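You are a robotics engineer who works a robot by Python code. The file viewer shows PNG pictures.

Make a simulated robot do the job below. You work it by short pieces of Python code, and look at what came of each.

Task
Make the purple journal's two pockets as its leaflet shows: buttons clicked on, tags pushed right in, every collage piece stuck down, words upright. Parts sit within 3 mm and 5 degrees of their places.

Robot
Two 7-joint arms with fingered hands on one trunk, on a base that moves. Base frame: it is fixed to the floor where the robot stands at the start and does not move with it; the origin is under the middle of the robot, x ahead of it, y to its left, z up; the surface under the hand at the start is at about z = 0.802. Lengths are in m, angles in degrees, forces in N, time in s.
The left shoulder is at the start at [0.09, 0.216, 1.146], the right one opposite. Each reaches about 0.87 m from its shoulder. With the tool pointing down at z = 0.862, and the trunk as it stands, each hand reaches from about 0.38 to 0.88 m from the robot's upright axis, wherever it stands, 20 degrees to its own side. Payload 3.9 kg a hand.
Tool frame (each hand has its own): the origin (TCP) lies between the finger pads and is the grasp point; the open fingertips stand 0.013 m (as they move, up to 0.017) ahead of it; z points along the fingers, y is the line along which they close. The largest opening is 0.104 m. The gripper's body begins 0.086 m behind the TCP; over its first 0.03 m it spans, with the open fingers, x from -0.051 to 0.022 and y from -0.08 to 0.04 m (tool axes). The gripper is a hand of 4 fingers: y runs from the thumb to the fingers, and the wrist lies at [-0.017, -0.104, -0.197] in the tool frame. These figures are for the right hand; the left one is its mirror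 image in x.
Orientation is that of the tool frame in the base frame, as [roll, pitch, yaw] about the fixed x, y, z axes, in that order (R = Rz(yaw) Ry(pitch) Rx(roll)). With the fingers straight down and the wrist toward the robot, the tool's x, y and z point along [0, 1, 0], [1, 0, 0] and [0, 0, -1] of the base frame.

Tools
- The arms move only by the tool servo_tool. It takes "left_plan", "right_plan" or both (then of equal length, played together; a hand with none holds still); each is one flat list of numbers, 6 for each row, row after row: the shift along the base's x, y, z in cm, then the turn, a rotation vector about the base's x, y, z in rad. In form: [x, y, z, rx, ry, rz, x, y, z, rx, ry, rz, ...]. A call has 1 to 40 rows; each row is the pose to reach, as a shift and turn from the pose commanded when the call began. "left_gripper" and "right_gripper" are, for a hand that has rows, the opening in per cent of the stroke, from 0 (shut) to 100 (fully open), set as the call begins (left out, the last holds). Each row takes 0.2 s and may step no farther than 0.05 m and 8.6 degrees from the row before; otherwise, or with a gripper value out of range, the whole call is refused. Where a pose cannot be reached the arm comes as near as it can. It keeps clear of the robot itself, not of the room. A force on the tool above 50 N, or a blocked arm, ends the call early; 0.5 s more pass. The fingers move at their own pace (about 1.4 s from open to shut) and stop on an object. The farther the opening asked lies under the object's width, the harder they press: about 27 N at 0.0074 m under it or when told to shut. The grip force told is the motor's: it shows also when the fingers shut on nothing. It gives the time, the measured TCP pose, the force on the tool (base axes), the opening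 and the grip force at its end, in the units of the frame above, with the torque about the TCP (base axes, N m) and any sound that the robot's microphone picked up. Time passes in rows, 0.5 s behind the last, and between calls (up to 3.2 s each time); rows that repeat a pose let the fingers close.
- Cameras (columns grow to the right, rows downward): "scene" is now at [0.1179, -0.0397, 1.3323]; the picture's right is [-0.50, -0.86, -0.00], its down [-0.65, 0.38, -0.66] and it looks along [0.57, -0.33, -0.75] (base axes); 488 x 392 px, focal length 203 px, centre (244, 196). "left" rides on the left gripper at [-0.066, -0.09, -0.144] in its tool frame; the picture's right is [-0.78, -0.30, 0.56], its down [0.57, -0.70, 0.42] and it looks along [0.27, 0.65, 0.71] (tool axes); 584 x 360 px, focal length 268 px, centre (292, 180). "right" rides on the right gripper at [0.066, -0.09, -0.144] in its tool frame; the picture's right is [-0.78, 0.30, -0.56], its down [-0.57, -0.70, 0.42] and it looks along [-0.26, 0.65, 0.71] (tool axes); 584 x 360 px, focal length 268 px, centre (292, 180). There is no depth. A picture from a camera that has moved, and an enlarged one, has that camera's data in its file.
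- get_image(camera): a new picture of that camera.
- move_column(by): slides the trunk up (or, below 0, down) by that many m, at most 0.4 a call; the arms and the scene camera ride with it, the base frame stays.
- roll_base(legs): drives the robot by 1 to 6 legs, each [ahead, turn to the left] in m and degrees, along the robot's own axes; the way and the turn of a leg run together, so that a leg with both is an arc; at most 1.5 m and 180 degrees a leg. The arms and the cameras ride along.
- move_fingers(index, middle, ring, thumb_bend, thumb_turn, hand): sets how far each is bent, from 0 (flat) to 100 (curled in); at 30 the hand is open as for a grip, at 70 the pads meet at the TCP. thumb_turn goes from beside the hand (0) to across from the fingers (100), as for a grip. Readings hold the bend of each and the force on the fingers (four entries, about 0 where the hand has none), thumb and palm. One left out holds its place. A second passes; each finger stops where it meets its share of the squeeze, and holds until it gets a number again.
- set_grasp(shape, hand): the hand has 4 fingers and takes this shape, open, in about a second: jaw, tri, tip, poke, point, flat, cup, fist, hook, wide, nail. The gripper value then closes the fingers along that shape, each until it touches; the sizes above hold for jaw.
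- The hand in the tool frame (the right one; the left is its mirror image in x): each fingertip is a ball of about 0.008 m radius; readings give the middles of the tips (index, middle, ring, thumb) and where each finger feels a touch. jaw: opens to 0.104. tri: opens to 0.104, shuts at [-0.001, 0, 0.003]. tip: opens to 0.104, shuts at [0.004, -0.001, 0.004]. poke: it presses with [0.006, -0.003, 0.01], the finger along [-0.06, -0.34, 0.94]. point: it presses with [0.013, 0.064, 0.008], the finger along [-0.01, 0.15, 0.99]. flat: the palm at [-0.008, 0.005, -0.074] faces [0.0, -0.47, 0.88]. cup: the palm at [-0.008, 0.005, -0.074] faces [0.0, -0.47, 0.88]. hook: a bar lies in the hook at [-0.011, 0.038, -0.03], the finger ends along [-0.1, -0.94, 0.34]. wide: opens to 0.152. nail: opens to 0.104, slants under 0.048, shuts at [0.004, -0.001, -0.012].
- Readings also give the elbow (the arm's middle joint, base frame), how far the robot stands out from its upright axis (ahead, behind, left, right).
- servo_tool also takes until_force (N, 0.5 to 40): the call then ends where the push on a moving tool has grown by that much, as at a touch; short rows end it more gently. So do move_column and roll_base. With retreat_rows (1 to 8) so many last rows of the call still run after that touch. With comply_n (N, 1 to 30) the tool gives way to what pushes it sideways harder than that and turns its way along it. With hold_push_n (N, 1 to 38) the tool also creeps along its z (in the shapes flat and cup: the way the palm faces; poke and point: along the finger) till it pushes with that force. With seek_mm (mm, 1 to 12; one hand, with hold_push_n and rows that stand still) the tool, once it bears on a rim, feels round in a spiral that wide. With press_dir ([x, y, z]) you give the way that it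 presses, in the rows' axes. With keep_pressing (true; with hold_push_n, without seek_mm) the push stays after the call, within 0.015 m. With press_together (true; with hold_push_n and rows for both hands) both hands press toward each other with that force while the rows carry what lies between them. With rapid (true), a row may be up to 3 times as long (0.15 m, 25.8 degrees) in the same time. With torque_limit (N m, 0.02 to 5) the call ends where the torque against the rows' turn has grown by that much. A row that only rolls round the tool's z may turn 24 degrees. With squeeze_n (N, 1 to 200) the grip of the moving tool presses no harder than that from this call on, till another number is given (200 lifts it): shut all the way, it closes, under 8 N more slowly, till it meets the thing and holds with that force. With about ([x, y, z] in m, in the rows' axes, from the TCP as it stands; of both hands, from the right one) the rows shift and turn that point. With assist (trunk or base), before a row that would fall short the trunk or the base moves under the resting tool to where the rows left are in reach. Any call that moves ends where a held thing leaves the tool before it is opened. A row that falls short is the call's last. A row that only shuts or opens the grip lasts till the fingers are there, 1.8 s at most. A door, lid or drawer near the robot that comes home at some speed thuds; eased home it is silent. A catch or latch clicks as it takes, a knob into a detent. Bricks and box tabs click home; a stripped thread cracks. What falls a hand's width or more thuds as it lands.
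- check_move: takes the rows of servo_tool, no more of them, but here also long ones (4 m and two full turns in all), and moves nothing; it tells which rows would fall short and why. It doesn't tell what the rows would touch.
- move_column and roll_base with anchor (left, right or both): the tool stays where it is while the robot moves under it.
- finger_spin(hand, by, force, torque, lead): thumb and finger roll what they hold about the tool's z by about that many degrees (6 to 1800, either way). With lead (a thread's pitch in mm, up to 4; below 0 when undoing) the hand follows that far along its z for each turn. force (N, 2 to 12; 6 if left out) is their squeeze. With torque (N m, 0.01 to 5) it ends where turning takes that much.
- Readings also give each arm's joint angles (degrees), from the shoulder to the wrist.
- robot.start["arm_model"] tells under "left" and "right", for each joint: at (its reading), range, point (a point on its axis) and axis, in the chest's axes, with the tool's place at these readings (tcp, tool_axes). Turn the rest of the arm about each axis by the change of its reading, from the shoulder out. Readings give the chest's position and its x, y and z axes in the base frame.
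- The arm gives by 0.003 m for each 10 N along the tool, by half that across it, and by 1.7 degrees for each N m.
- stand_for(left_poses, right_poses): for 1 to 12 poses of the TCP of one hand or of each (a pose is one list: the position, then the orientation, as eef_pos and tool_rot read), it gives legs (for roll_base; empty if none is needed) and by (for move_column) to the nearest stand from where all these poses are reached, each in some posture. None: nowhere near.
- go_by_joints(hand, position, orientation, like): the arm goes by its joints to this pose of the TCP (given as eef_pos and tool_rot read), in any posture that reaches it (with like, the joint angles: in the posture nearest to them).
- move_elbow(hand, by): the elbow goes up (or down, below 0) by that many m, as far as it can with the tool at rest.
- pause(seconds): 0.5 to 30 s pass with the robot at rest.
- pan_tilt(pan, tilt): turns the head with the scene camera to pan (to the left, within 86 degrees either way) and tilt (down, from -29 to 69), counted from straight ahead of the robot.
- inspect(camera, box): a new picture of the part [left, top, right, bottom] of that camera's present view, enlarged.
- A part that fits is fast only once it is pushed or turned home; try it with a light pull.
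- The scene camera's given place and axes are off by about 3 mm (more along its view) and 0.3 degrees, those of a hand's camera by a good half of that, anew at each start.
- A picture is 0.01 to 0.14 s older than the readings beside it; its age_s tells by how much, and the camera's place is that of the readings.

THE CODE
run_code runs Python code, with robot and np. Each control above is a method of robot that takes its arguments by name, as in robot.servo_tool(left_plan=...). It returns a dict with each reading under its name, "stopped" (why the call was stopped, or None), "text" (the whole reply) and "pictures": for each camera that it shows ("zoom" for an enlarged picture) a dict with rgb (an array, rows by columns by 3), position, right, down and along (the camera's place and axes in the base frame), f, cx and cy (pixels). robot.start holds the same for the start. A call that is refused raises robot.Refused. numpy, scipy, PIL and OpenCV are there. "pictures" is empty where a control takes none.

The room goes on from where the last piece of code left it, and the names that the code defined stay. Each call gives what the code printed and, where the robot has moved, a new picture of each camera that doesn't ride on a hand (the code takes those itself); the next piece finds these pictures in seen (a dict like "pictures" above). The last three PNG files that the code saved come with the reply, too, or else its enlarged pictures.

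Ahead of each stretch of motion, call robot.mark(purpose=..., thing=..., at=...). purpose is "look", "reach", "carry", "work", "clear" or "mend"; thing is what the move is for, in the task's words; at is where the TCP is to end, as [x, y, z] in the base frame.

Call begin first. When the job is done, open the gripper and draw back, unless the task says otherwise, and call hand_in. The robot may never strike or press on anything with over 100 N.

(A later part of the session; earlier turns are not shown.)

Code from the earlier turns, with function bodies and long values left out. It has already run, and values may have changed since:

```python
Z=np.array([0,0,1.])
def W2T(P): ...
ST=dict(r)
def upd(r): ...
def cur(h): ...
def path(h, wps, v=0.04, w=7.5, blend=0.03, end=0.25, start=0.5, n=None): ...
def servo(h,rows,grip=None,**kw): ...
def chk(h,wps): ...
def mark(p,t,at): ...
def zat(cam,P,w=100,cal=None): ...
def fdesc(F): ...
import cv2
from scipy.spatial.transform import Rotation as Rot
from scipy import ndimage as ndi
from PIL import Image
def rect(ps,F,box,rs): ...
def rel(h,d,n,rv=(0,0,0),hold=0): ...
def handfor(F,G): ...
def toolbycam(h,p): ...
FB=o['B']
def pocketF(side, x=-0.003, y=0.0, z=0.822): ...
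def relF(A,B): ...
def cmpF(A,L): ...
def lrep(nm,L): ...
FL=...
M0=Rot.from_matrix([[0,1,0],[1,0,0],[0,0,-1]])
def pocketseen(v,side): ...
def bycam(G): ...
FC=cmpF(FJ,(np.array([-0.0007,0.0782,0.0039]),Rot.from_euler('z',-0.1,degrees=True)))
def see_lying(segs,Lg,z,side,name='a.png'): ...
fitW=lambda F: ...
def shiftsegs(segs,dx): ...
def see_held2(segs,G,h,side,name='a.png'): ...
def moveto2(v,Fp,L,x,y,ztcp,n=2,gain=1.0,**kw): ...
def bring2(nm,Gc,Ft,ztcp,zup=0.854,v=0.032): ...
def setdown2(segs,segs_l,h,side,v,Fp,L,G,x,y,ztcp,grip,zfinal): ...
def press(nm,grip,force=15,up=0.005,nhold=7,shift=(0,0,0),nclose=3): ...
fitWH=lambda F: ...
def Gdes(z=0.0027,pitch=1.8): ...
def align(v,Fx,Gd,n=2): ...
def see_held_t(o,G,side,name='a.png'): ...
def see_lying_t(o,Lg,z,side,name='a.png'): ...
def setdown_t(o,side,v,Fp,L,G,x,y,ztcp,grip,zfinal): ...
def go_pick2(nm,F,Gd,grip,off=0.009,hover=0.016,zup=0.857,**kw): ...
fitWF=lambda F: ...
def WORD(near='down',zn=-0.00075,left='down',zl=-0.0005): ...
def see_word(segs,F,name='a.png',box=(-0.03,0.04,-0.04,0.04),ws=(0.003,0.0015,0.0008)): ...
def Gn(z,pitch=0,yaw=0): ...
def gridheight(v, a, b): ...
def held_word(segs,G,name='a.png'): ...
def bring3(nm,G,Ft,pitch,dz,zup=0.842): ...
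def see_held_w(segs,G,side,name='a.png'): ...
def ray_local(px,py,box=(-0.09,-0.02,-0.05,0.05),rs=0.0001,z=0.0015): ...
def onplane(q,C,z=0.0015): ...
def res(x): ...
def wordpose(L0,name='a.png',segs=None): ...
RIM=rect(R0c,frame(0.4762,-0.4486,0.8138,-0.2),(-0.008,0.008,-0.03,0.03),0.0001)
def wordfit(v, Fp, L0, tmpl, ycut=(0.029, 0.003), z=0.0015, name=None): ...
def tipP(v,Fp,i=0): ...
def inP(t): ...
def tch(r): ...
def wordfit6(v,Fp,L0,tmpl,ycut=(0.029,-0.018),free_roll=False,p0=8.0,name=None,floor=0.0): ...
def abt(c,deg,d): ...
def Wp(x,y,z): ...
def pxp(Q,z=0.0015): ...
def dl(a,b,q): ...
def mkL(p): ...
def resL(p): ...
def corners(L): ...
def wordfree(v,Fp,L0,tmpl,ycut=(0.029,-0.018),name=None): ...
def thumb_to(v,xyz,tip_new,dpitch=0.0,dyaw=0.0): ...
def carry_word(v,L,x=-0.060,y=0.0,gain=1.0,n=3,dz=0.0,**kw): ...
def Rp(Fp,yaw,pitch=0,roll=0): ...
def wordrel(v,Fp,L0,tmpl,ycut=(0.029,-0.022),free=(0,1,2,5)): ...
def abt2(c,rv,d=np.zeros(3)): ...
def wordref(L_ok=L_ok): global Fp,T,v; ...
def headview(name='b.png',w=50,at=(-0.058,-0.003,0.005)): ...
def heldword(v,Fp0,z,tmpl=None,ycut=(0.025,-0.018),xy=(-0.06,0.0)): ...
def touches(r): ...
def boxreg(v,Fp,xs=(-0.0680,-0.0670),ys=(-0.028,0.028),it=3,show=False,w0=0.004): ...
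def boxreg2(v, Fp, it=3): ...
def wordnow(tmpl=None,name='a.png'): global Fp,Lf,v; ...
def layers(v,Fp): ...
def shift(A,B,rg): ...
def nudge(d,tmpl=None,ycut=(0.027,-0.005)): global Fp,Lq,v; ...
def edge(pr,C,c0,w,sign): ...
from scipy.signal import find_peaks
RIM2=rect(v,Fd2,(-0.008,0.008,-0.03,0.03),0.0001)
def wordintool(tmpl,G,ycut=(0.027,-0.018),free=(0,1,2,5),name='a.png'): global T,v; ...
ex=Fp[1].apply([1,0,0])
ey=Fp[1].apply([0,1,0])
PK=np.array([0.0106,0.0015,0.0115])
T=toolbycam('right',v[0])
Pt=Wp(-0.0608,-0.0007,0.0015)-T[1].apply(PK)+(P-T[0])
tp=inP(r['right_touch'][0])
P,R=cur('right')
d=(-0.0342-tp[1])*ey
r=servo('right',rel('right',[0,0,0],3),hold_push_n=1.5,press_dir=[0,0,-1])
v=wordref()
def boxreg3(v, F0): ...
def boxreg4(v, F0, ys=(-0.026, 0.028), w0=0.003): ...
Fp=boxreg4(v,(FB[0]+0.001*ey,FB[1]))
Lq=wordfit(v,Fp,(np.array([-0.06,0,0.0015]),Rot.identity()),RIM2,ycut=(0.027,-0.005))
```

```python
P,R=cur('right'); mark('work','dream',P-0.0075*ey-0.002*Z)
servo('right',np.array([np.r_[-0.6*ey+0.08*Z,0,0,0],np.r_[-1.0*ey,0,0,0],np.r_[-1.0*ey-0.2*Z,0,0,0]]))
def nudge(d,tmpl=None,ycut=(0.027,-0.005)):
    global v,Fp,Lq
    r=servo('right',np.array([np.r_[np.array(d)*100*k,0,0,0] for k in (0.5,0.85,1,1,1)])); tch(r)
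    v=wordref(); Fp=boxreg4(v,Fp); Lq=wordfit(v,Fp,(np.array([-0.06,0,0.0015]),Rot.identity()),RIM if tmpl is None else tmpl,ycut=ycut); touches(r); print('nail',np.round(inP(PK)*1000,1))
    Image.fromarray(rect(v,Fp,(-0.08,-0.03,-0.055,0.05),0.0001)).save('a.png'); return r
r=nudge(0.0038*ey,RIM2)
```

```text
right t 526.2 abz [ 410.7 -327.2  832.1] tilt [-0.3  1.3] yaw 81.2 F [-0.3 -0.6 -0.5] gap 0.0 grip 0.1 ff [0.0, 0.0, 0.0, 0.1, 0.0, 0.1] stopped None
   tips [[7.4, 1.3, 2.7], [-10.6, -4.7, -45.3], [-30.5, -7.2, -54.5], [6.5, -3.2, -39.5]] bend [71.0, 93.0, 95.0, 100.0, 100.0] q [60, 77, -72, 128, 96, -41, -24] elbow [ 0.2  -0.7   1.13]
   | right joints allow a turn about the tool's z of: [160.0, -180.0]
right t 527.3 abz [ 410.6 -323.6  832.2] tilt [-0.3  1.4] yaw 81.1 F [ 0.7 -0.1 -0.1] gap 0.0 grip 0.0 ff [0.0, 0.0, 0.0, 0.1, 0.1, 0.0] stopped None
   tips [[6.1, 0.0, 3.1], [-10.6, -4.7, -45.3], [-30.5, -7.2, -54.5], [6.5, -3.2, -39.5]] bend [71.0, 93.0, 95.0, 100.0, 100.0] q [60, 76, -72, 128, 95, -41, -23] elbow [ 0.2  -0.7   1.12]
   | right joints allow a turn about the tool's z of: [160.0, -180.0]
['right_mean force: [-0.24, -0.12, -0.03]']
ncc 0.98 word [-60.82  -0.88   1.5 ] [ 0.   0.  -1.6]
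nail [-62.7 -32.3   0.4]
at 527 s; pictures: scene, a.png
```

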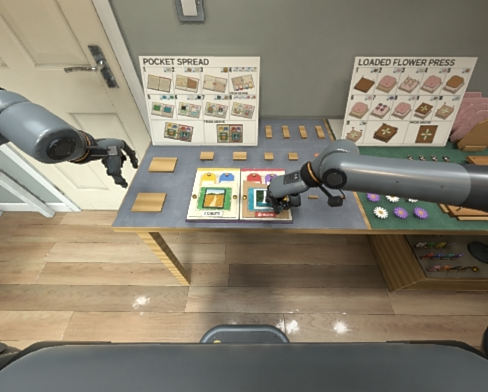

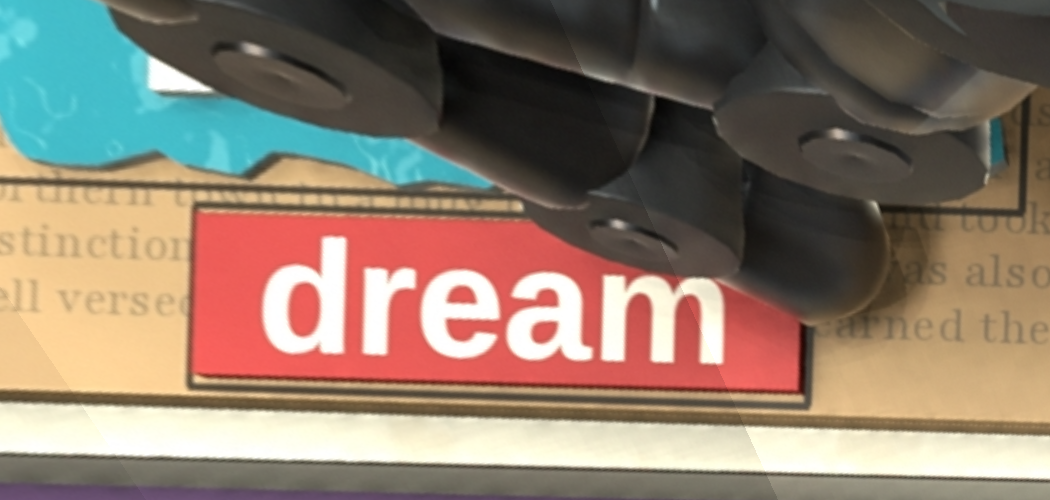

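```python
def boxreg4(v,F0,w0=0.003):
    rs=0.00005; F0=(F0[0],FB[1] if W2T(F0[0])[1]<-0.21 else FC[1]); box=(-0.076,-0.062,-0.01,0.01); im=rect(v,F0,box,rs).astype(float).mean(2); X=box[1]-(np.arange(im.shape[0])+0.5)*rs
    g=ndi.gaussian_filter1d(np.median(im,1),3,order=1); xe=X[np.argmax(g)]
    cam=relF(F0,(np.array(v[0]['position']),Rot.identity()))[0]; xe_exp=-0.070+(cam[0]+0.070)*0.004/(cam[2]+0.004)
    F=(F0[0]+F0[1].apply([xe-xe_exp,0,0]),F0[1]); cam=np.array(v[0]['position'])
    for k in range(3):
        box=(-0.074,-0.064,-0.037,0.037); im=rect(v,F,box,rs).astype(float).mean(2); X=box[1]-(np.arange(im.shape[0])+0.5)*rs; Y=box[3]-(np.arange(im.shape[1])+0.5)*rs
        def dark(pr,C,c0,w):
            g=ndi.gaussian_filter1d(pr,5,order=2); m=np.where(abs(C-c0)<w)[0]; j=m[np.argmax(g[m])]; return C[j]
        b=np.median([dark(im[:,abs(Y-y)<0.0015].mean(1),X,-0.069,0.0005) for y in np.linspace(-0.026,0.026,15)]); sd=[]
        for y0 in (0.031,-0.031):
            o=b+0.069; pr=im[(X>-0.0692+o)&(X<-0.0688+o)].mean(0); gs=ndi.gaussian_filter1d(pr,3,order=1)*(-1 if y0>0 else 1); m=np.where(abs(Y-y0)<(w0 if k==0 else 0.0008))[0]; sd.append(Y[m[np.argmax(gs[m])]])
        s=(sd[0]-sd[1])/0.0624; ym=(sd[0]+sd[1])/2; Pm=F[0]+F[1].apply([b,ym,0]); Pm=cam+(Pm-cam)/s; F=(Pm-F[1].apply([-0.069,0,0]),F[1])
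    return F
Fp=boxreg4(v,(FB[0]+0.0015*ey,FB[1])); Lq=wordfit(v,Fp,(np.array([-0.06,0,0.0015]),Rot.identity()),RIM2,ycut=(0.027,-0.005)); print('nail',np.round(inP(PK)*1000,1))
r=nudge(0.0016*ey-0.0002*Z,RIM2)
```

```text
ncc 0.98 word [-60.2  -0.7   1.5] [ 0.   0.  -0.4]
nail [-61.3 -32.2   0.4]
right t 528.4 abz [ 411.3 -322.   833.7] tilt [-0.2  1.3] yaw 81.1 F [-0.6 -0.4  0.7] gap 0.0 grip 0.1 ff [0.7, 0.0, 0.0, 0.0, 0.0, 0.0] stopped None
   tips [[7.9, -0.7, 2.3], [-10.6, -4.7, -45.3], [-30.5, -7.2, -54.5], [6.5, -3.2, -39.5]] bend [72.0, 93.0, 95.0, 100.0, 100.0] q [60, 76, -72, 128, 95, -41, -23] elbow [ 0.2  -0.7   1.12]
   | right joints allow a turn about the tool's z of: [160.0, -180.0]
['right_mean force: [-0.57, -0.64, 0.0]', 'right_touch: [[0.0117, 0.0013, 0.0112], -, -, -]']
ncc 0.99 word [-60.1  -0.7   1.5] [ 0.   0.  -0.2]
touch [-62.5 -30.4   1. ]
nail [-61.4 -30.4   0.7]
at 528 s; pictures: scene, a.png
```

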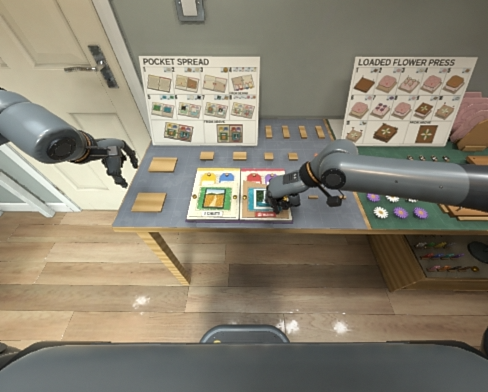

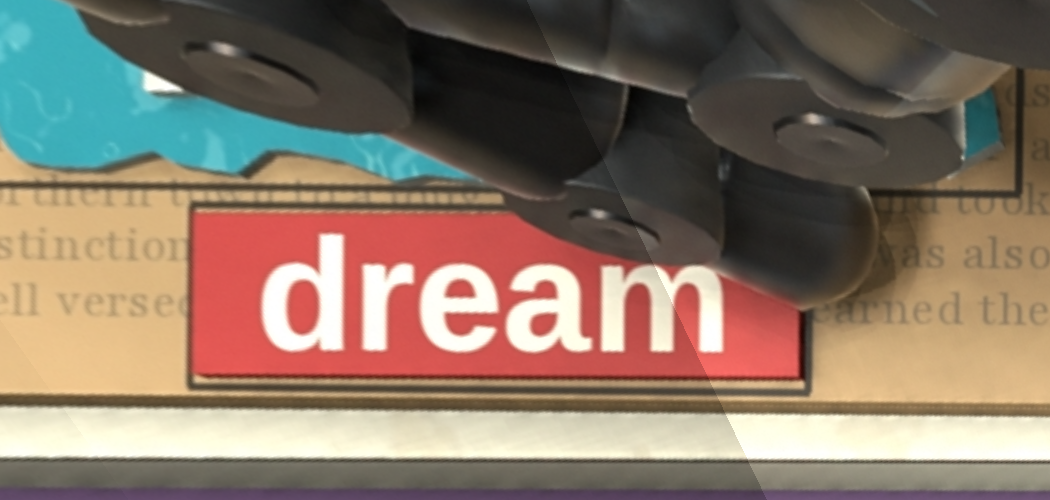

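```python
L_dream=Lq
P,R=cur('right'); Fk=(FL['pink flower'][0].copy(),FL['pink flower'][1]); Fk[0][2]=0.815
GF=(np.array([-0.0008,-0.0003,0.0035]),M0*Rot.from_euler('xyz',[0,1.8,0],degrees=True)); Pg,Rg=handfor(Fk,GF); u=(Pg-P)*[1,1,0]; u/=np.linalg.norm(u)
wps=[(np.r_[(P+0.04*u)[:2],0.862],None),(np.r_[(Pg-0.03*u)[:2],0.855],Rg),(Pg+0.021*Z,Rg)]; chk('right',wps+[(Pg,Rg)]); mark('reach','pink flower',Pg)
servo('right',np.array([np.r_[-0.25*ey+0.2*Z,0,0,0],np.r_[-0.5*ey+1.8*Z,0,0,0]]))
upd(robot.set_grasp(shape='tri',hand='right'))
r=servo('right',path('right',wps,v=0.042,w=8.2),grip=36,squeeze_n=200)
v=wordref(); Image.fromarray(rect(v,Fk,(-0.025,0.025,-0.03,0.075),0.0001)).save('a.png')
p=zat('right',Fk[0],w=75); Image.fromarray(p['rgb']).resize((1168,720),Image.LANCZOS).save('b.png')
p=zat('right',FL['orange flower'][0],w=75); Image.fromarray(p['rgb']).resize((1168,720),Image.LANCZOS).save('c.png')
```

```text
every row is in reach
right fingertips at the last pose, as now bent (base frame): [[0.586, -0.637, 0.813], [0.579, -0.654, 0.861], [0.573, -0.672, 0.87], [0.582, -0.636, 0.856]]
right t 529.3 abz [ 410.3 -327.1  847.9] tilt [-0.3  1.3] yaw 81.1 F [ 0.6 -0.5  0. ] gap 0.0 grip 0.0 ff [0.0, 0.1, 0.0, 0.0, 0.0, 0.0] stopped None
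   tips [[7.9, -0.7, 2.3], [-11.3, -3.9, -44.8], [-30.5, -7.2, -54.5], [6.5, -3.2, -39.5]] bend [71.0, 93.0, 95.0, 100.0, 100.0] q [61, 78, -70, 129, 98, -42, -23] elbow [ 0.19 -0.7   1.13]
   | right joints allow a turn about the tool's z of: [160.0, -180.0]
right t 533.5 abz [ 671.8 -556.2  841.1] tilt [-1.7  0.1] yaw -0.1 F [-0.2 -0.1 -0.6] gap 0.0363 grip 0.1 ff [0.1, 0.0, 0.1, 0.0, 0.0, 0.0] stopped None
   tips [[8.4, 26.6, 3.2], [-11.2, 26.0, 4.3], [-30.5, -7.2, -54.5], [0.6, -27.8, 2.6]] bend [56.0, 56.0, 95.0, 56.0, 100.0] q [61, 67, -73, 85, 59, -43, 47] elbow [ 0.23 -0.67  1.1 ]
   | right joints allow a turn about the tool's z of: [100.0, -60.0]
at 534 s; pictures: scene, a.png, b.png, c.png
```

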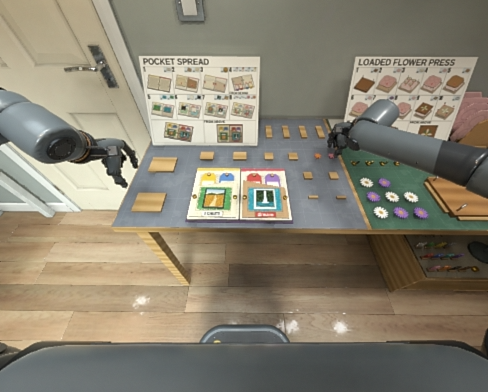

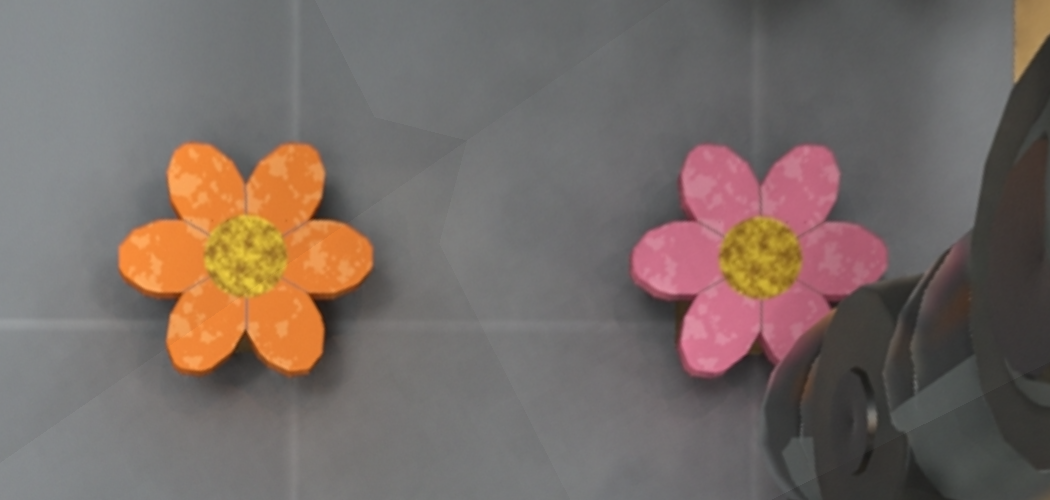

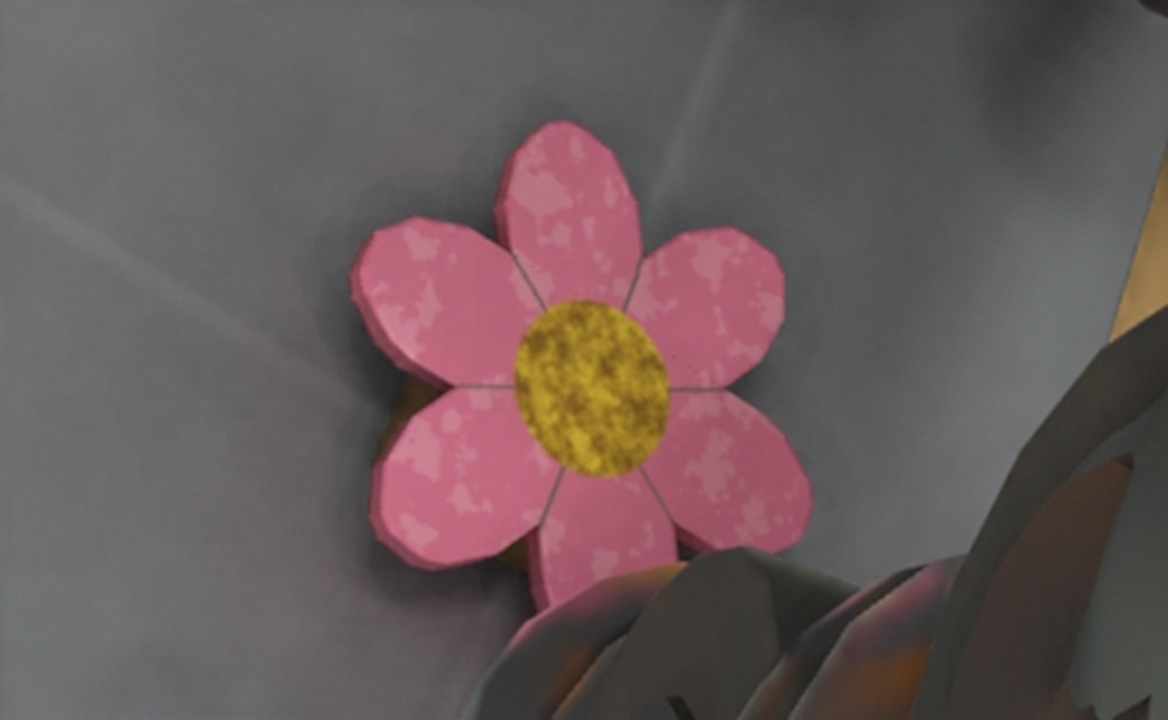

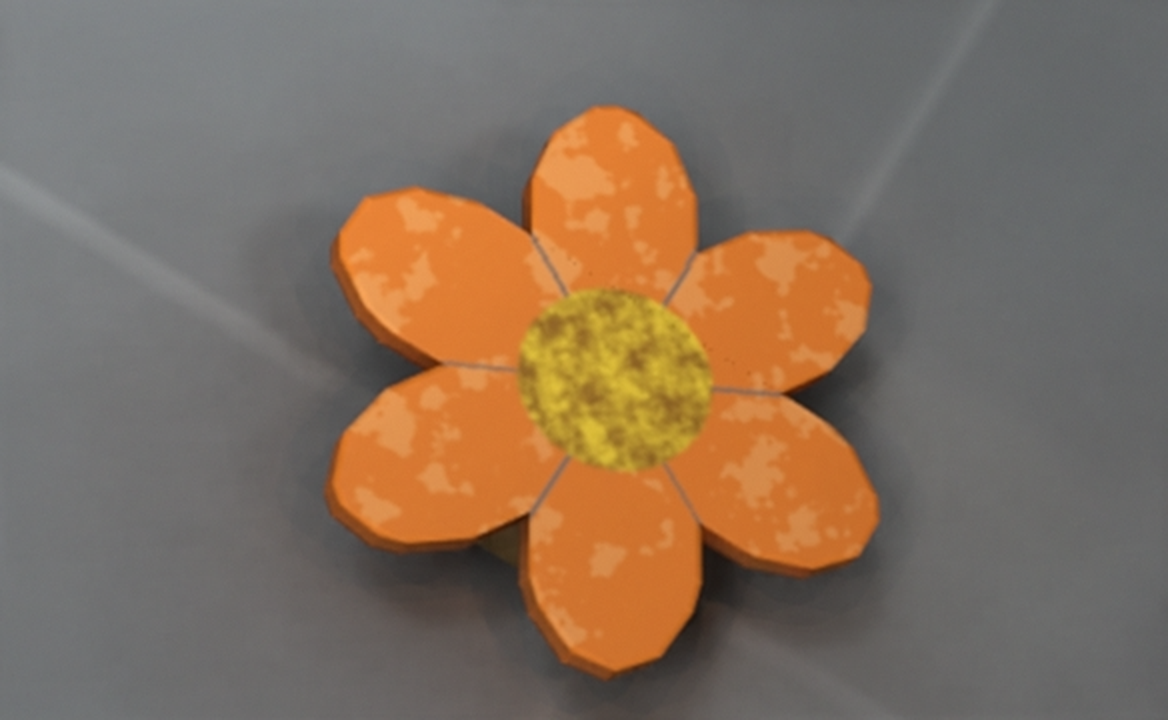

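```python
def matheight(v,F,bx,axis):
    rs=0.00005; Fm=(np.r_[F[0][:2],0.802],F[1]); g=rect(v,Fm,bx,rs).astype(float).mean(2)
    C=(bx[3]-(np.arange(g.shape[1])+0.5)*rs) if axis==0 else (bx[1]-(np.arange(g.shape[0])+0.5)*rs); gg=-ndi.gaussian_filter1d(np.median(g,axis),8,order=2)
    pk,_=find_peaks(gg,height=gg.max()*0.4,distance=600); cs_=np.array([C[j]-rs*0.5*(gg[j-1]-gg[j+1])/(gg[j-1]-2*gg[j]+gg[j+1]) for j in pk]); H=v[0]['position'][2]-0.802
    n=round((cs_[0]-cs_[-1])/0.05); dz=H-H*0.05*n/(cs_[0]-cs_[-1]); print(np.round(cs_*1000,2),'mat higher by',round(dz*1000,2)); return dz
dz1=matheight(v,Fk,(0.02,0.045,-0.02,0.115),0); dz2=matheight(v,Fk,(-0.075,0.045,0.066,0.085),1)
ztop=0.8135+(dz1+dz2)/2
def flowerpose(v,F,name=None):
    # middle from the yellow disc, turn from the petals' outline
    rs=0.00005; F=(F[0].copy(),F[1])
    for k in range(2):
        im=rect(v,F,(-0.016,0.016,-0.016,0.016),rs).astype(float); X=0.016-(np.arange(im.shape[0])+0.5)*rs
        yel=(im[...,1]-im[...,2]>40)&(im[...,1]>0.68*im[...,0]); lab,n=ndi.label(ndi.binary_fill_holes(ndi.binary_closing(yel,iterations=4))); j=np.argmax(np.bincount(lab.ravel())[1:])+1; m=ndi.binary_opening(lab==j,iterations=8); cy,cx=ndi.center_of_mass(m)
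        F=(F[0]+F[1].apply([0.016-(cy+0.5)*rs,0.016-(cx+0.5)*rs,0]),F[1])
    print('disc dia',round(2*np.sqrt(m.sum()/np.pi)*rs*1000,2),np.round(fdesc(F),1))
    if name: Image.fromarray(rect(v,F,(-0.016,0.016,-0.016,0.016),0.00004)).save(name)
    return F
Fk2=flowerpose(v,(np.r_[Fk[0][:2],ztop],Fk[1]),'a.png'); Fo2=flowerpose(v,(np.r_[FL['orange flower'][0][:2],ztop],Fk[1]),'b.png')
TPK=rect(v,Fk2,(-0.015,0.015,-0.015,0.015),0.0001); TOR=rect(v,Fo2,(-0.015,0.015,-0.015,0.015),0.0001)
```

```text
[94.17 43.99 -5.74] mat higher by -0.15
[ -0.79 -50.82] mat higher by 0.13
disc dia 8.18 [ 671.  -557.7  813.5    0.     0.     0. ]
disc dia 8.33 [ 671.2 -505.7  813.5    0.     0.     0. ]
at 534 s; pictures: a.png, b.png
```

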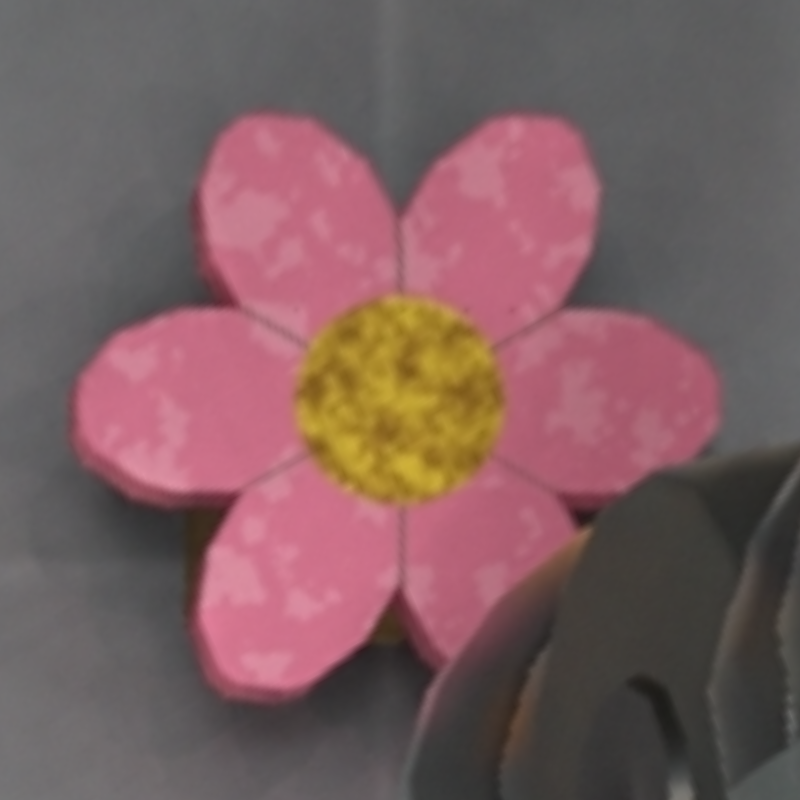

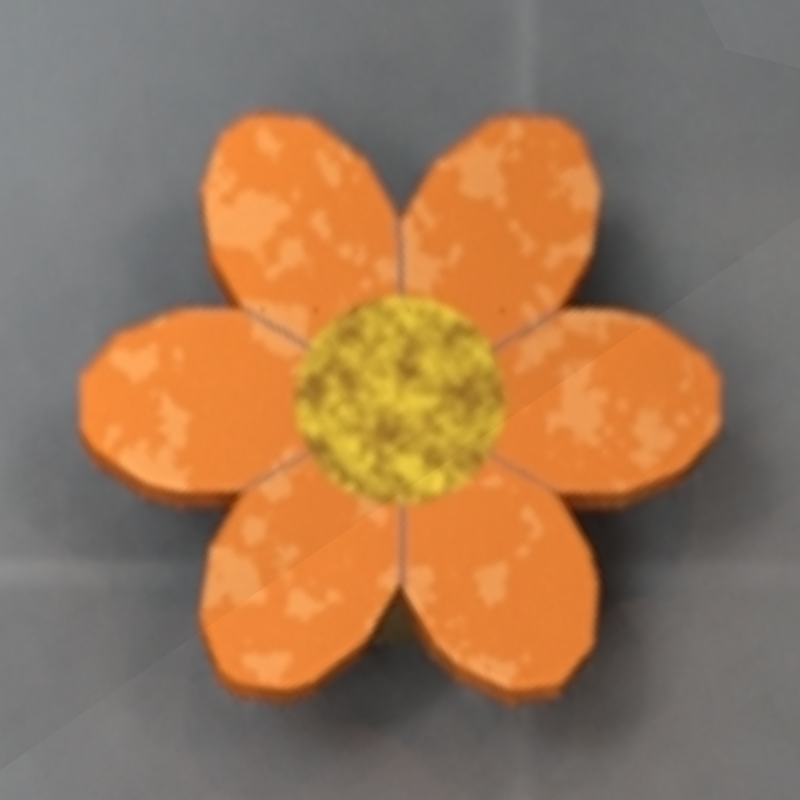

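```python
GF=(np.array([-0.0006,-0.0009,0.0034]),(Rot.from_euler('xyz',[0,-1.6,2.5],degrees=True)*M0.inv()).inv())
Fk2[0][2]-=0.0003
T=toolbycam('right',v[0]); H=handfor(Fk2,GF); d=H[0]-T[0]; rv=(H[1]*T[1].inv()).as_rotvec(); print(np.round(d*1000,1),np.degrees(rv))
r=servo('right',np.array([np.r_[d*100*[1,1,k],rv] for k in (0.35,0.75,0.95,1)]),grip=30)
FM=np.hypot(*np.meshgrid(np.arange(300)-149.5,np.arange(300)-149.5))*0.0001
def petalmask(tm):
    a=tm.astype(float); m=(a[...,0]-a[...,2]>25)|(a[...,0]-a[...,1]>35); return ndi.binary_fill_holes(ndi.binary_closing(m,iterations=3))
MOR=petalmask(TOR)
def flowerfit(v,F0,tm,free=(0,1,2,5),name='a.png',keep=None):
    # template against the picture, where the flower is not hidden by a finger
    lum=lambda a:a[...,0].astype(np.float32)-0.5*a[...,2].astype(np.float32)+0.5*a[...,1].astype(np.float32)
    cam=np.array(v[0]['position']); ray=F0[1].inv().apply((cam-F0[0])/(cam-F0[0])[2]); free=list(free); bx=(-0.015,0.015,-0.015,0.015)
    mk=lambda p:cmpF(F0,(np.array([p[0],p[1],0])/1000+ray*p[2]/1000,Rot.from_euler('xyz',p[3:],degrees=True)))
    yy,xx=np.meshgrid(0.015-(np.arange(300)+0.5)*1e-4,0.015-(np.arange(300)+0.5)*1e-4); W0=ndi.binary_erosion(MOR,iterations=3)&~((xx<-0.002)&(yy<-0.002)&(xx+yy<-0.0105))
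    if keep is not None: W0=W0&keep(xx,yy)
    p=np.zeros(6); st=np.array([0.1,0.1,0.6,1.0,1.0,0.5])
    for sg,W,fr in ((8,ndi.binary_dilation(W0,iterations=0) if False else W0,[0,1]),(4,W0,[0,1,5]),(1.5,W0,free)):
        def ft(a):
            a=a.astype(np.float32); o=[]
            for ch in (a[...,1],a[...,2]):
                b=cv2.GaussianBlur(ch*W,(0,0),sg)/np.maximum(cv2.GaussianBlur(W.astype(np.float32),(0,0),sg),1e-3); c=cv2.GaussianBlur(ch*W,(0,0),30)/np.maximum(cv2.GaussianBlur(W.astype(np.float32),(0,0),30),1e-3); o.append((b/np.maximum(c,5)-1)[W][::2])
            o=np.concatenate(o); return o/np.linalg.norm(o)
        t=ft(tm); res=lambda p:ft(rect(v,mk(p),bx,0.0001))-t
        for it in range(6):
            r0=res(p); J=np.stack([(res(p+np.eye(6)[i]*st[i])-res(p-np.eye(6)[i]*st[i]))/(2*st[i]) for i in fr],1); p[fr]-=np.linalg.lstsq(J,r0,rcond=None)[0]
    F=mk(p); G=relF(toolbycam('right',v[0]),F); print('res %.3f'%np.linalg.norm(res(p)),'step',np.round(p,2),'in tool',np.round(G[0]*1000,2),'world rpy',np.round(fdesc(F)[3:],1))
    if name: Image.fromarray(rect(v,F,(-0.03,0.03,-0.035,0.035),0.00007)).save(name)
    return F,G
v=wordref(); Fx,Gk=flowerfit(v,cmpF(T,GF),TPK)
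```

```text
[ -1.1   0.1 -23.7] [0.09026886 0.11946039 2.72635083]
right t 534.7 abz [ 671.  -554.4  816.8] tilt [-1.8  0.1] yaw 2.6 F [ 0.1  0.  -0.4] gap 0.0294 grip 0.0 ff [0.0, 0.0, 0.0, 0.0, 0.0, 0.1] stopped None
   tips [[8.7, 23.2, 4.0], [-11.3, 22.9, 3.8], [-30.5, -7.2, -54.5], [-0.3, -23.9, 2.8]] bend [58.0, 58.0, 95.0, 59.0, 100.0] q [60, 66, -74, 83, 59, -39, 44] elbow [ 0.23 -0.67  1.09]
   | right joints allow a turn about the tool's z of: [100.0, -60.0]
res 0.209 step [ 0.5   0.   -0.16  0.    0.    0.1 ] in tool [-0.69 -0.3   3.57] world rpy [-0.  -0.1  0.1]
at 535 s; pictures: scene, a.png
```

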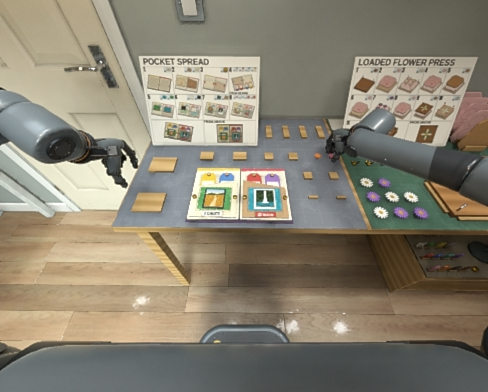

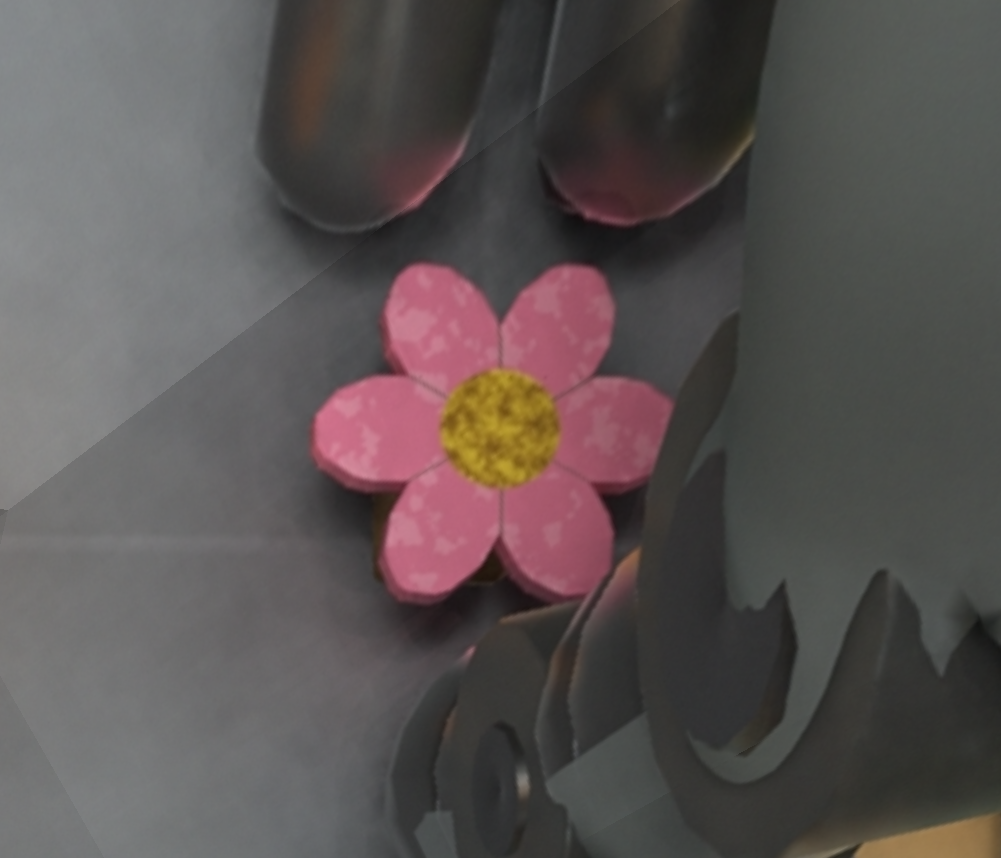

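```python
r=servo('right',rel('right',[0,0,0],5),grip=12,squeeze_n=3); tch(r)
v=wordref(); Fx,Gk=flowerfit(v,cmpF(T,Gk),TPK,free=range(6),keep=lambda x,y:(x>-0.007)&(y>-0.008))
```

```text
right t 536.2 abz [ 670.5 -554.6  816.9] tilt [-1.8  0. ] yaw 2.5 F [-1.1 -0.3 -0.1] gap 0.0207 grip 2.7 ff [1.5, 0.0, 0.0, 0.0, 2.6, 0.0] stopped None
   tips [[8.3, 17.3, 3.8], [-10.8, 14.6, 3.3], [-30.1, -6.0, -59.0], [-0.1, -18.7, 3.5]] bend [63.0, 65.0, 98.0, 61.0, 100.0] q [60, 66, -74, 83, 59, -39, 44] elbow [ 0.23 -0.67  1.09]
   | right joints allow a turn about the tool's z of: [100.0, -60.0]
['right_mean force: [-0.46, 0.18, 0.12]', 'right_touch: [[0.0056, 0.0106, 0.0041], -, -, [0.001, -0.0123, 0.0033]]']
res 0.379 step [ 0.36  0.2  -1.51 -0.99  1.9  -0.22] in tool [-1.19  1.    5.13] world rpy [-1.   1.8 -0.1]
at 536 s; pictures: scene, a.png
```

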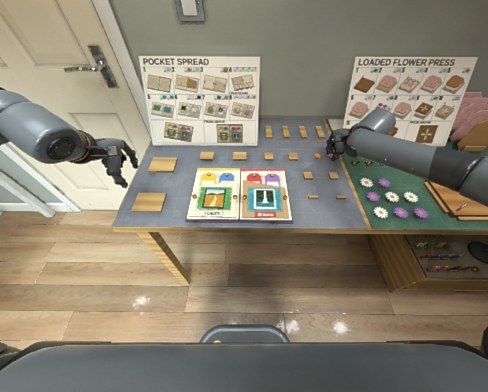

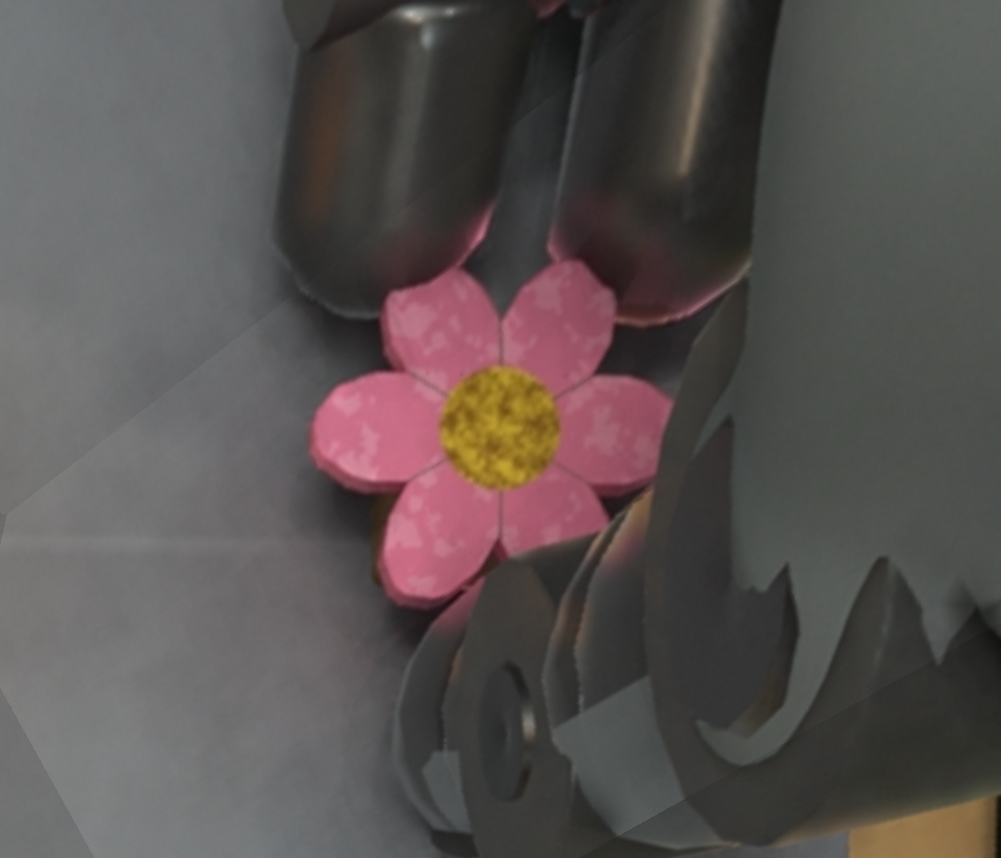

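```python
Fx,Gk=flowerfit(v,cmpF(T,(np.array([-0.0007,-0.0003,0.0036]),GF[1])),TPK,free=(0,1,5),keep=lambda x,y:(x>-0.007)&(y>-0.008)&(x<0.0095),name=None)
Ft=pocketF(-1,-0.0252,-0.018,0.82+0.0187); Hh=handfor(Ft,Gk); P,R=cur('right'); u=(Hh[0]-P)*[1,1,0]; u/=np.linalg.norm(u)
wps=[(np.r_[(P+0.004*u)[:2],0.853],None),(np.r_[(Hh[0]-0.02*u)[:2],0.854],Hh[1]),Hh]; chk('right',wps); mark('carry','pink flower',Hh[0]-0.005*Z)
r=servo('right',path('right',wps,v=0.035,start=0.3,blend=0.02)); tch(r)
v=wordref(); Fp=pocketseen(v,-1); Fx,Gk=flowerfit(v,cmpF(T,Gk),TPK,free=(0,1,5),keep=lambda x,y:(x>-0.007)&(y>-0.008)&(x<0.0095)); Lk=relF(Fp,Fx); lrep('flower',Lk); print('TCP',np.round(relF(Fp,T)[0]*1000,1)); lrep('nominal',relF(Fp,Ft))
Image.fromarray(rect(v,(Fp[0]+0.004*Z,Fp[1]),(-0.075,0.04,-0.06,0.06),0.00012)).save('b.png')
```

```text
res 0.178 step [0.39 0.19 0.   0.   0.   0.15] in tool [-0.52  0.1   3.61] world rpy [-0.  -0.1  0.2]
every row is in reach
right fingertips at the last pose, as now bent (base frame): [[0.405, -0.362, 0.839], [0.401, -0.381, 0.84], [0.377, -0.398, 0.901], [0.368, -0.366, 0.839]]
right t 539.0 abz [ 475.8 -350.8  853.4] tilt [-1.6  0. ] yaw 2.2 F [0.1 0.3 1.1] gap 0.0146 grip 3.3 ff [0.0, 0.0, 0.1, 0.1, 0.0, 0.1] stopped stopped in row 12 (right hand): the held thing left the tool; the commanded pose is now the measured one
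   tips [[8.0, 13.7, 3.9], [-10.6, 14.2, 3.4], [-29.7, -6.9, -55.8], [-0.5, -14.1, 2.6]] bend [66.0, 66.0, 96.0, 65.0, 100.0] q [56, 69, -74, 132, 32, -71, 85] elbow [ 0.21 -0.68  1.09]
   | right joints allow a turn about the tool's z of: [90.0, -240.0]
   | stopped in row 12 (right hand): the held thing left the tool; the commanded pose is now the measured one
[]
  n [173] rms 0.09 x [0.11 0.58 0.41] [ 0.01 -0.02 -0.52]
res 1.414 step [-1.43  1.36  0.    0.    0.   -3.99] in tool [ 0.89 -1.28  3.57] world rpy [-0.1 -0.  -4. ]
flower [ 14.46 -59.4   29.91] [-0.22  0.06 -3.23]
TCP [ 15.7 -60.2  33.5]
nominal [-24.79 -18.54  18.2 ] [-0.09  0.11  0.52]
at 539 s; pictures: scene, a.png, b.png
```

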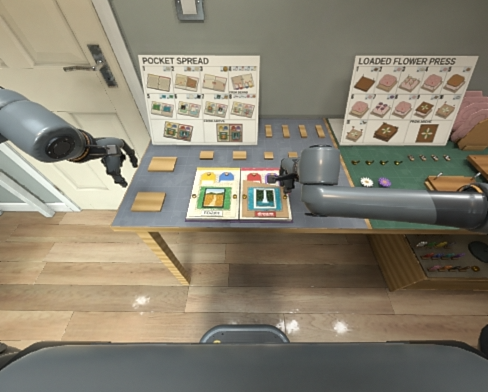

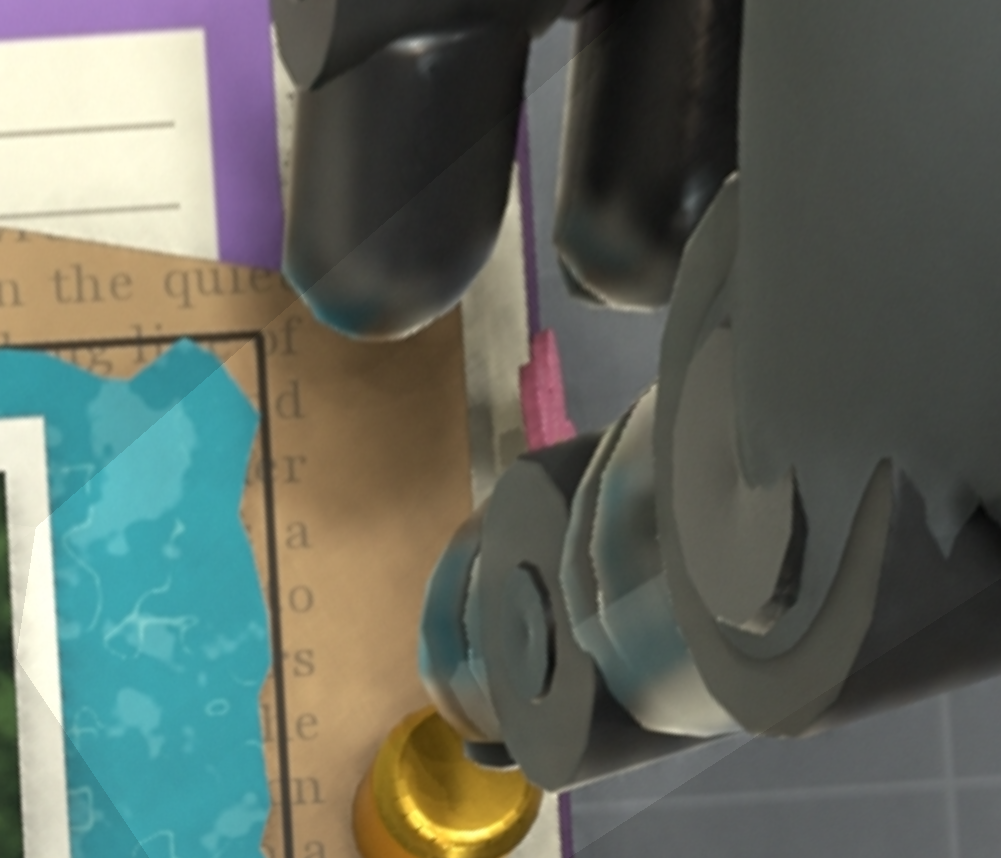

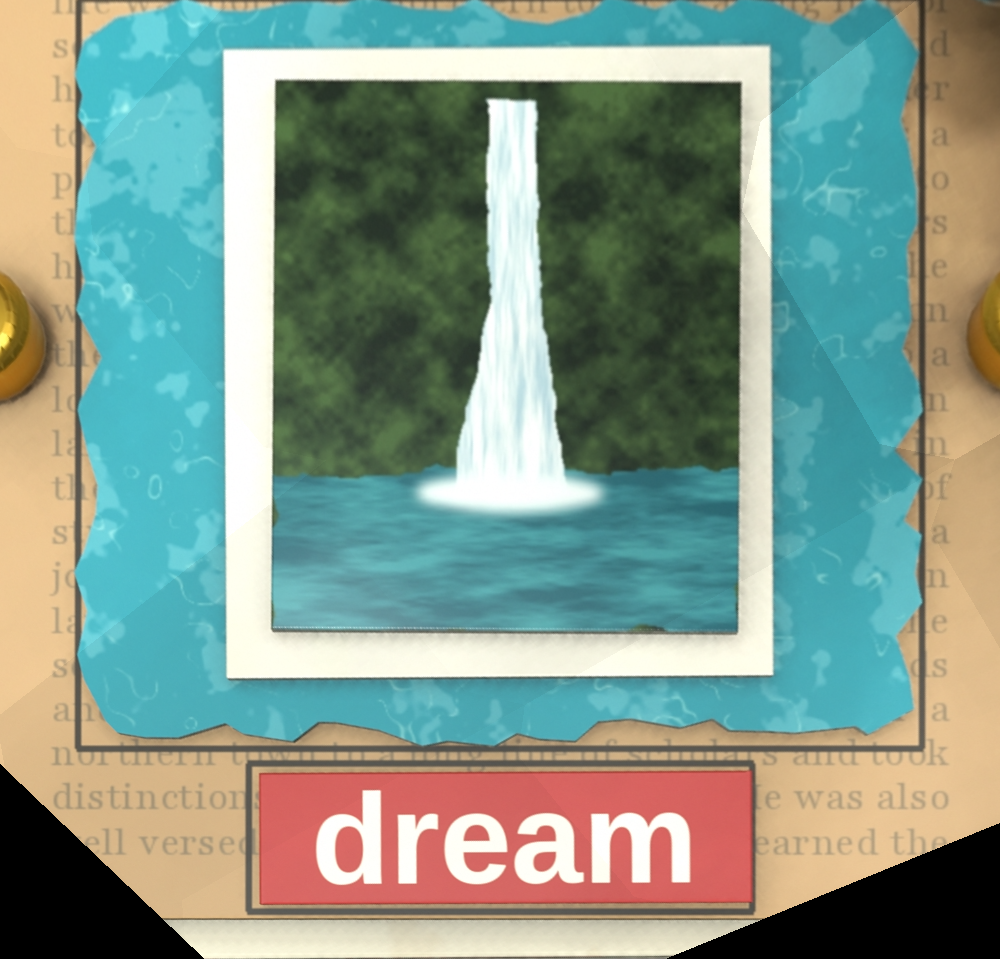

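```python
print([l for l in ST['text'].split('\n') if not l.startswith(('left','right'))])
p=zat('scene',Wp(0.03,-0.085,-0.008),w=60); Image.fromarray(p['rgb']).resize((976,784),Image.LANCZOS).save('a.png')
p=zat('right',Wp(0.03,-0.085,-0.008),w=110); Image.fromarray(p['rgb']).resize((1168,720),Image.LANCZOS).save('b.png'); print(np.round(relF(Fp,(np.array(p['position']),Rot.identity()))[0]*1000,1))
```

```text
['t: 539.0', 'trunk travel left (down, up): [-0.572, 0.368]', 'robot x, y, heading: [-0.0831, -0.2233, -7.6]', 'stands out: [0.577, 0.242, 0.577, 0.521]', 'chest position: [-0.0813, -0.2249, 1.1194]', 'chest axes: [[0.9913, -0.1319, -0.0004], [0.1319, 0.9913, 0.0008], [0.0003, -0.0008, 1.0]]', 'head pan, tilt: [0.1, 51.9]', 'stopped in row 12 (right hand): the held thing left the tool; the commanded pose is now the measured one']
[-79.7  -0.5 173. ]
at 539 s; pictures: a.png, b.png
```

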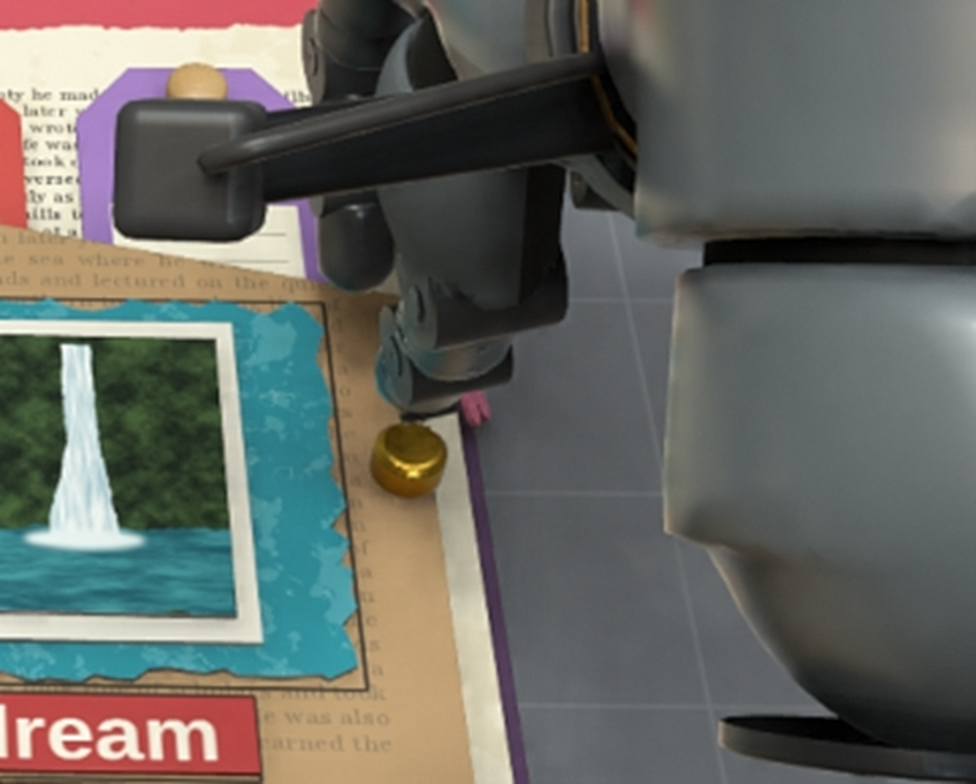

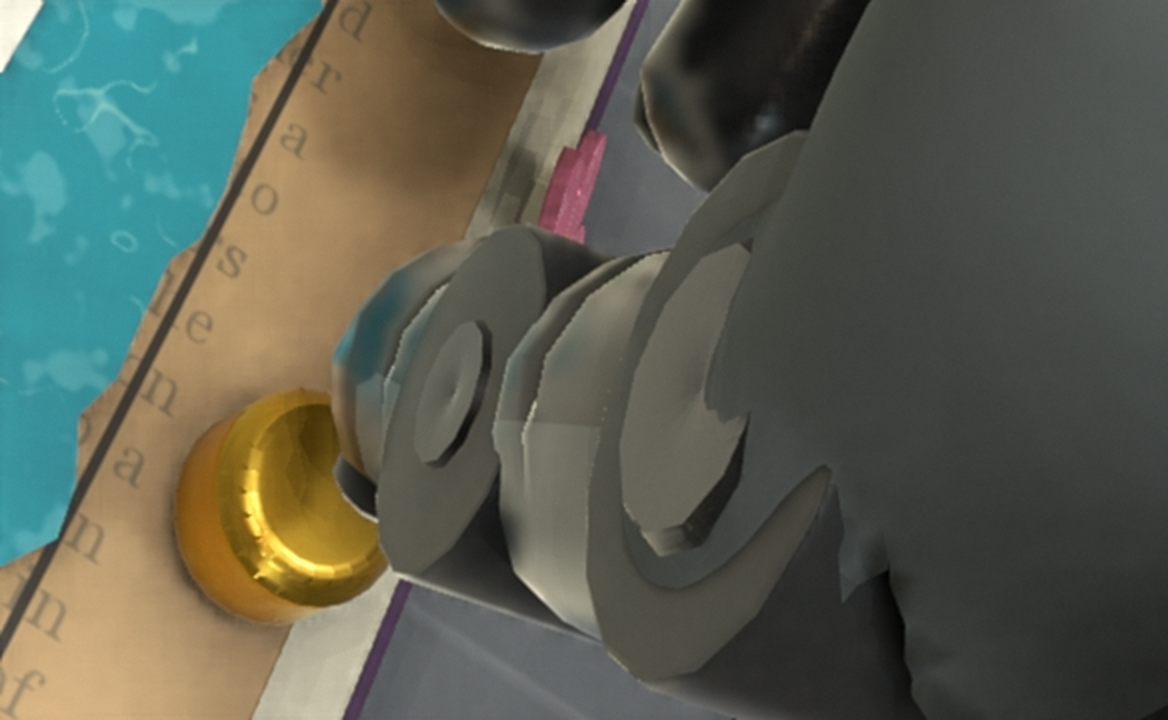

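```python
P,R=cur('right'); Pg=P-0.085*ey+0.012*ex-0.008*Z; mark('look','pink flower',Pg)
r=servo('right',path('right',[(Pg,None)],v=0.035))
v=wordref(); Fp=pocketseen(v,-1); print(np.round(relF(Fp,(np.array(v[0]['position']),Rot.identity()))[0]*1000,1))
p=zat('scene',Wp(0.03,-0.08,-0.008),w=45); Image.fromarray(p['rgb']).resize((976,784),Image.LANCZOS).save('a.png')
p=zat('right',Wp(0.03,-0.08,-0.008),w=100); Image.fromarray(p['rgb']).resize((1168,720),Image.LANCZOS).save('b.png')
Image.fromarray(rect(v,(Fp[0]-0.004*Z,Fp[1]),(-0.02,0.07,-0.13,-0.04),0.0001)).save('c.png')
```

```text
right t 540.2 abz [ 488.3 -436.   845.9] tilt [-1.7 -0.1] yaw 2.2 F [ 0.9 -0.5 -0.3] gap 0.0126 grip 0.2 ff [0.1, 0.1, 0.1, 0.0, 0.0, 0.0] stopped None
   tips [[8.0, 13.7, 3.9], [-11.6, 14.1, 3.8], [-30.1, -6.8, -53.5], [0.5, -14.8, 2.8]] bend [65.0, 65.0, 95.0, 65.0, 100.0] q [51, 83, -73, 131, 34, -57, 79] elbow [ 0.16 -0.72  1.12]
   | right joints allow a turn about the tool's z of: [100.0, -230.0]
  n [68] rms 0.103 x [-0.57  1.62  0.64] [-0.05  0.05 -0.51]
[-66.2 -86.3 165. ]
at 540 s; pictures: scene, a.png, b.png, c.png
```

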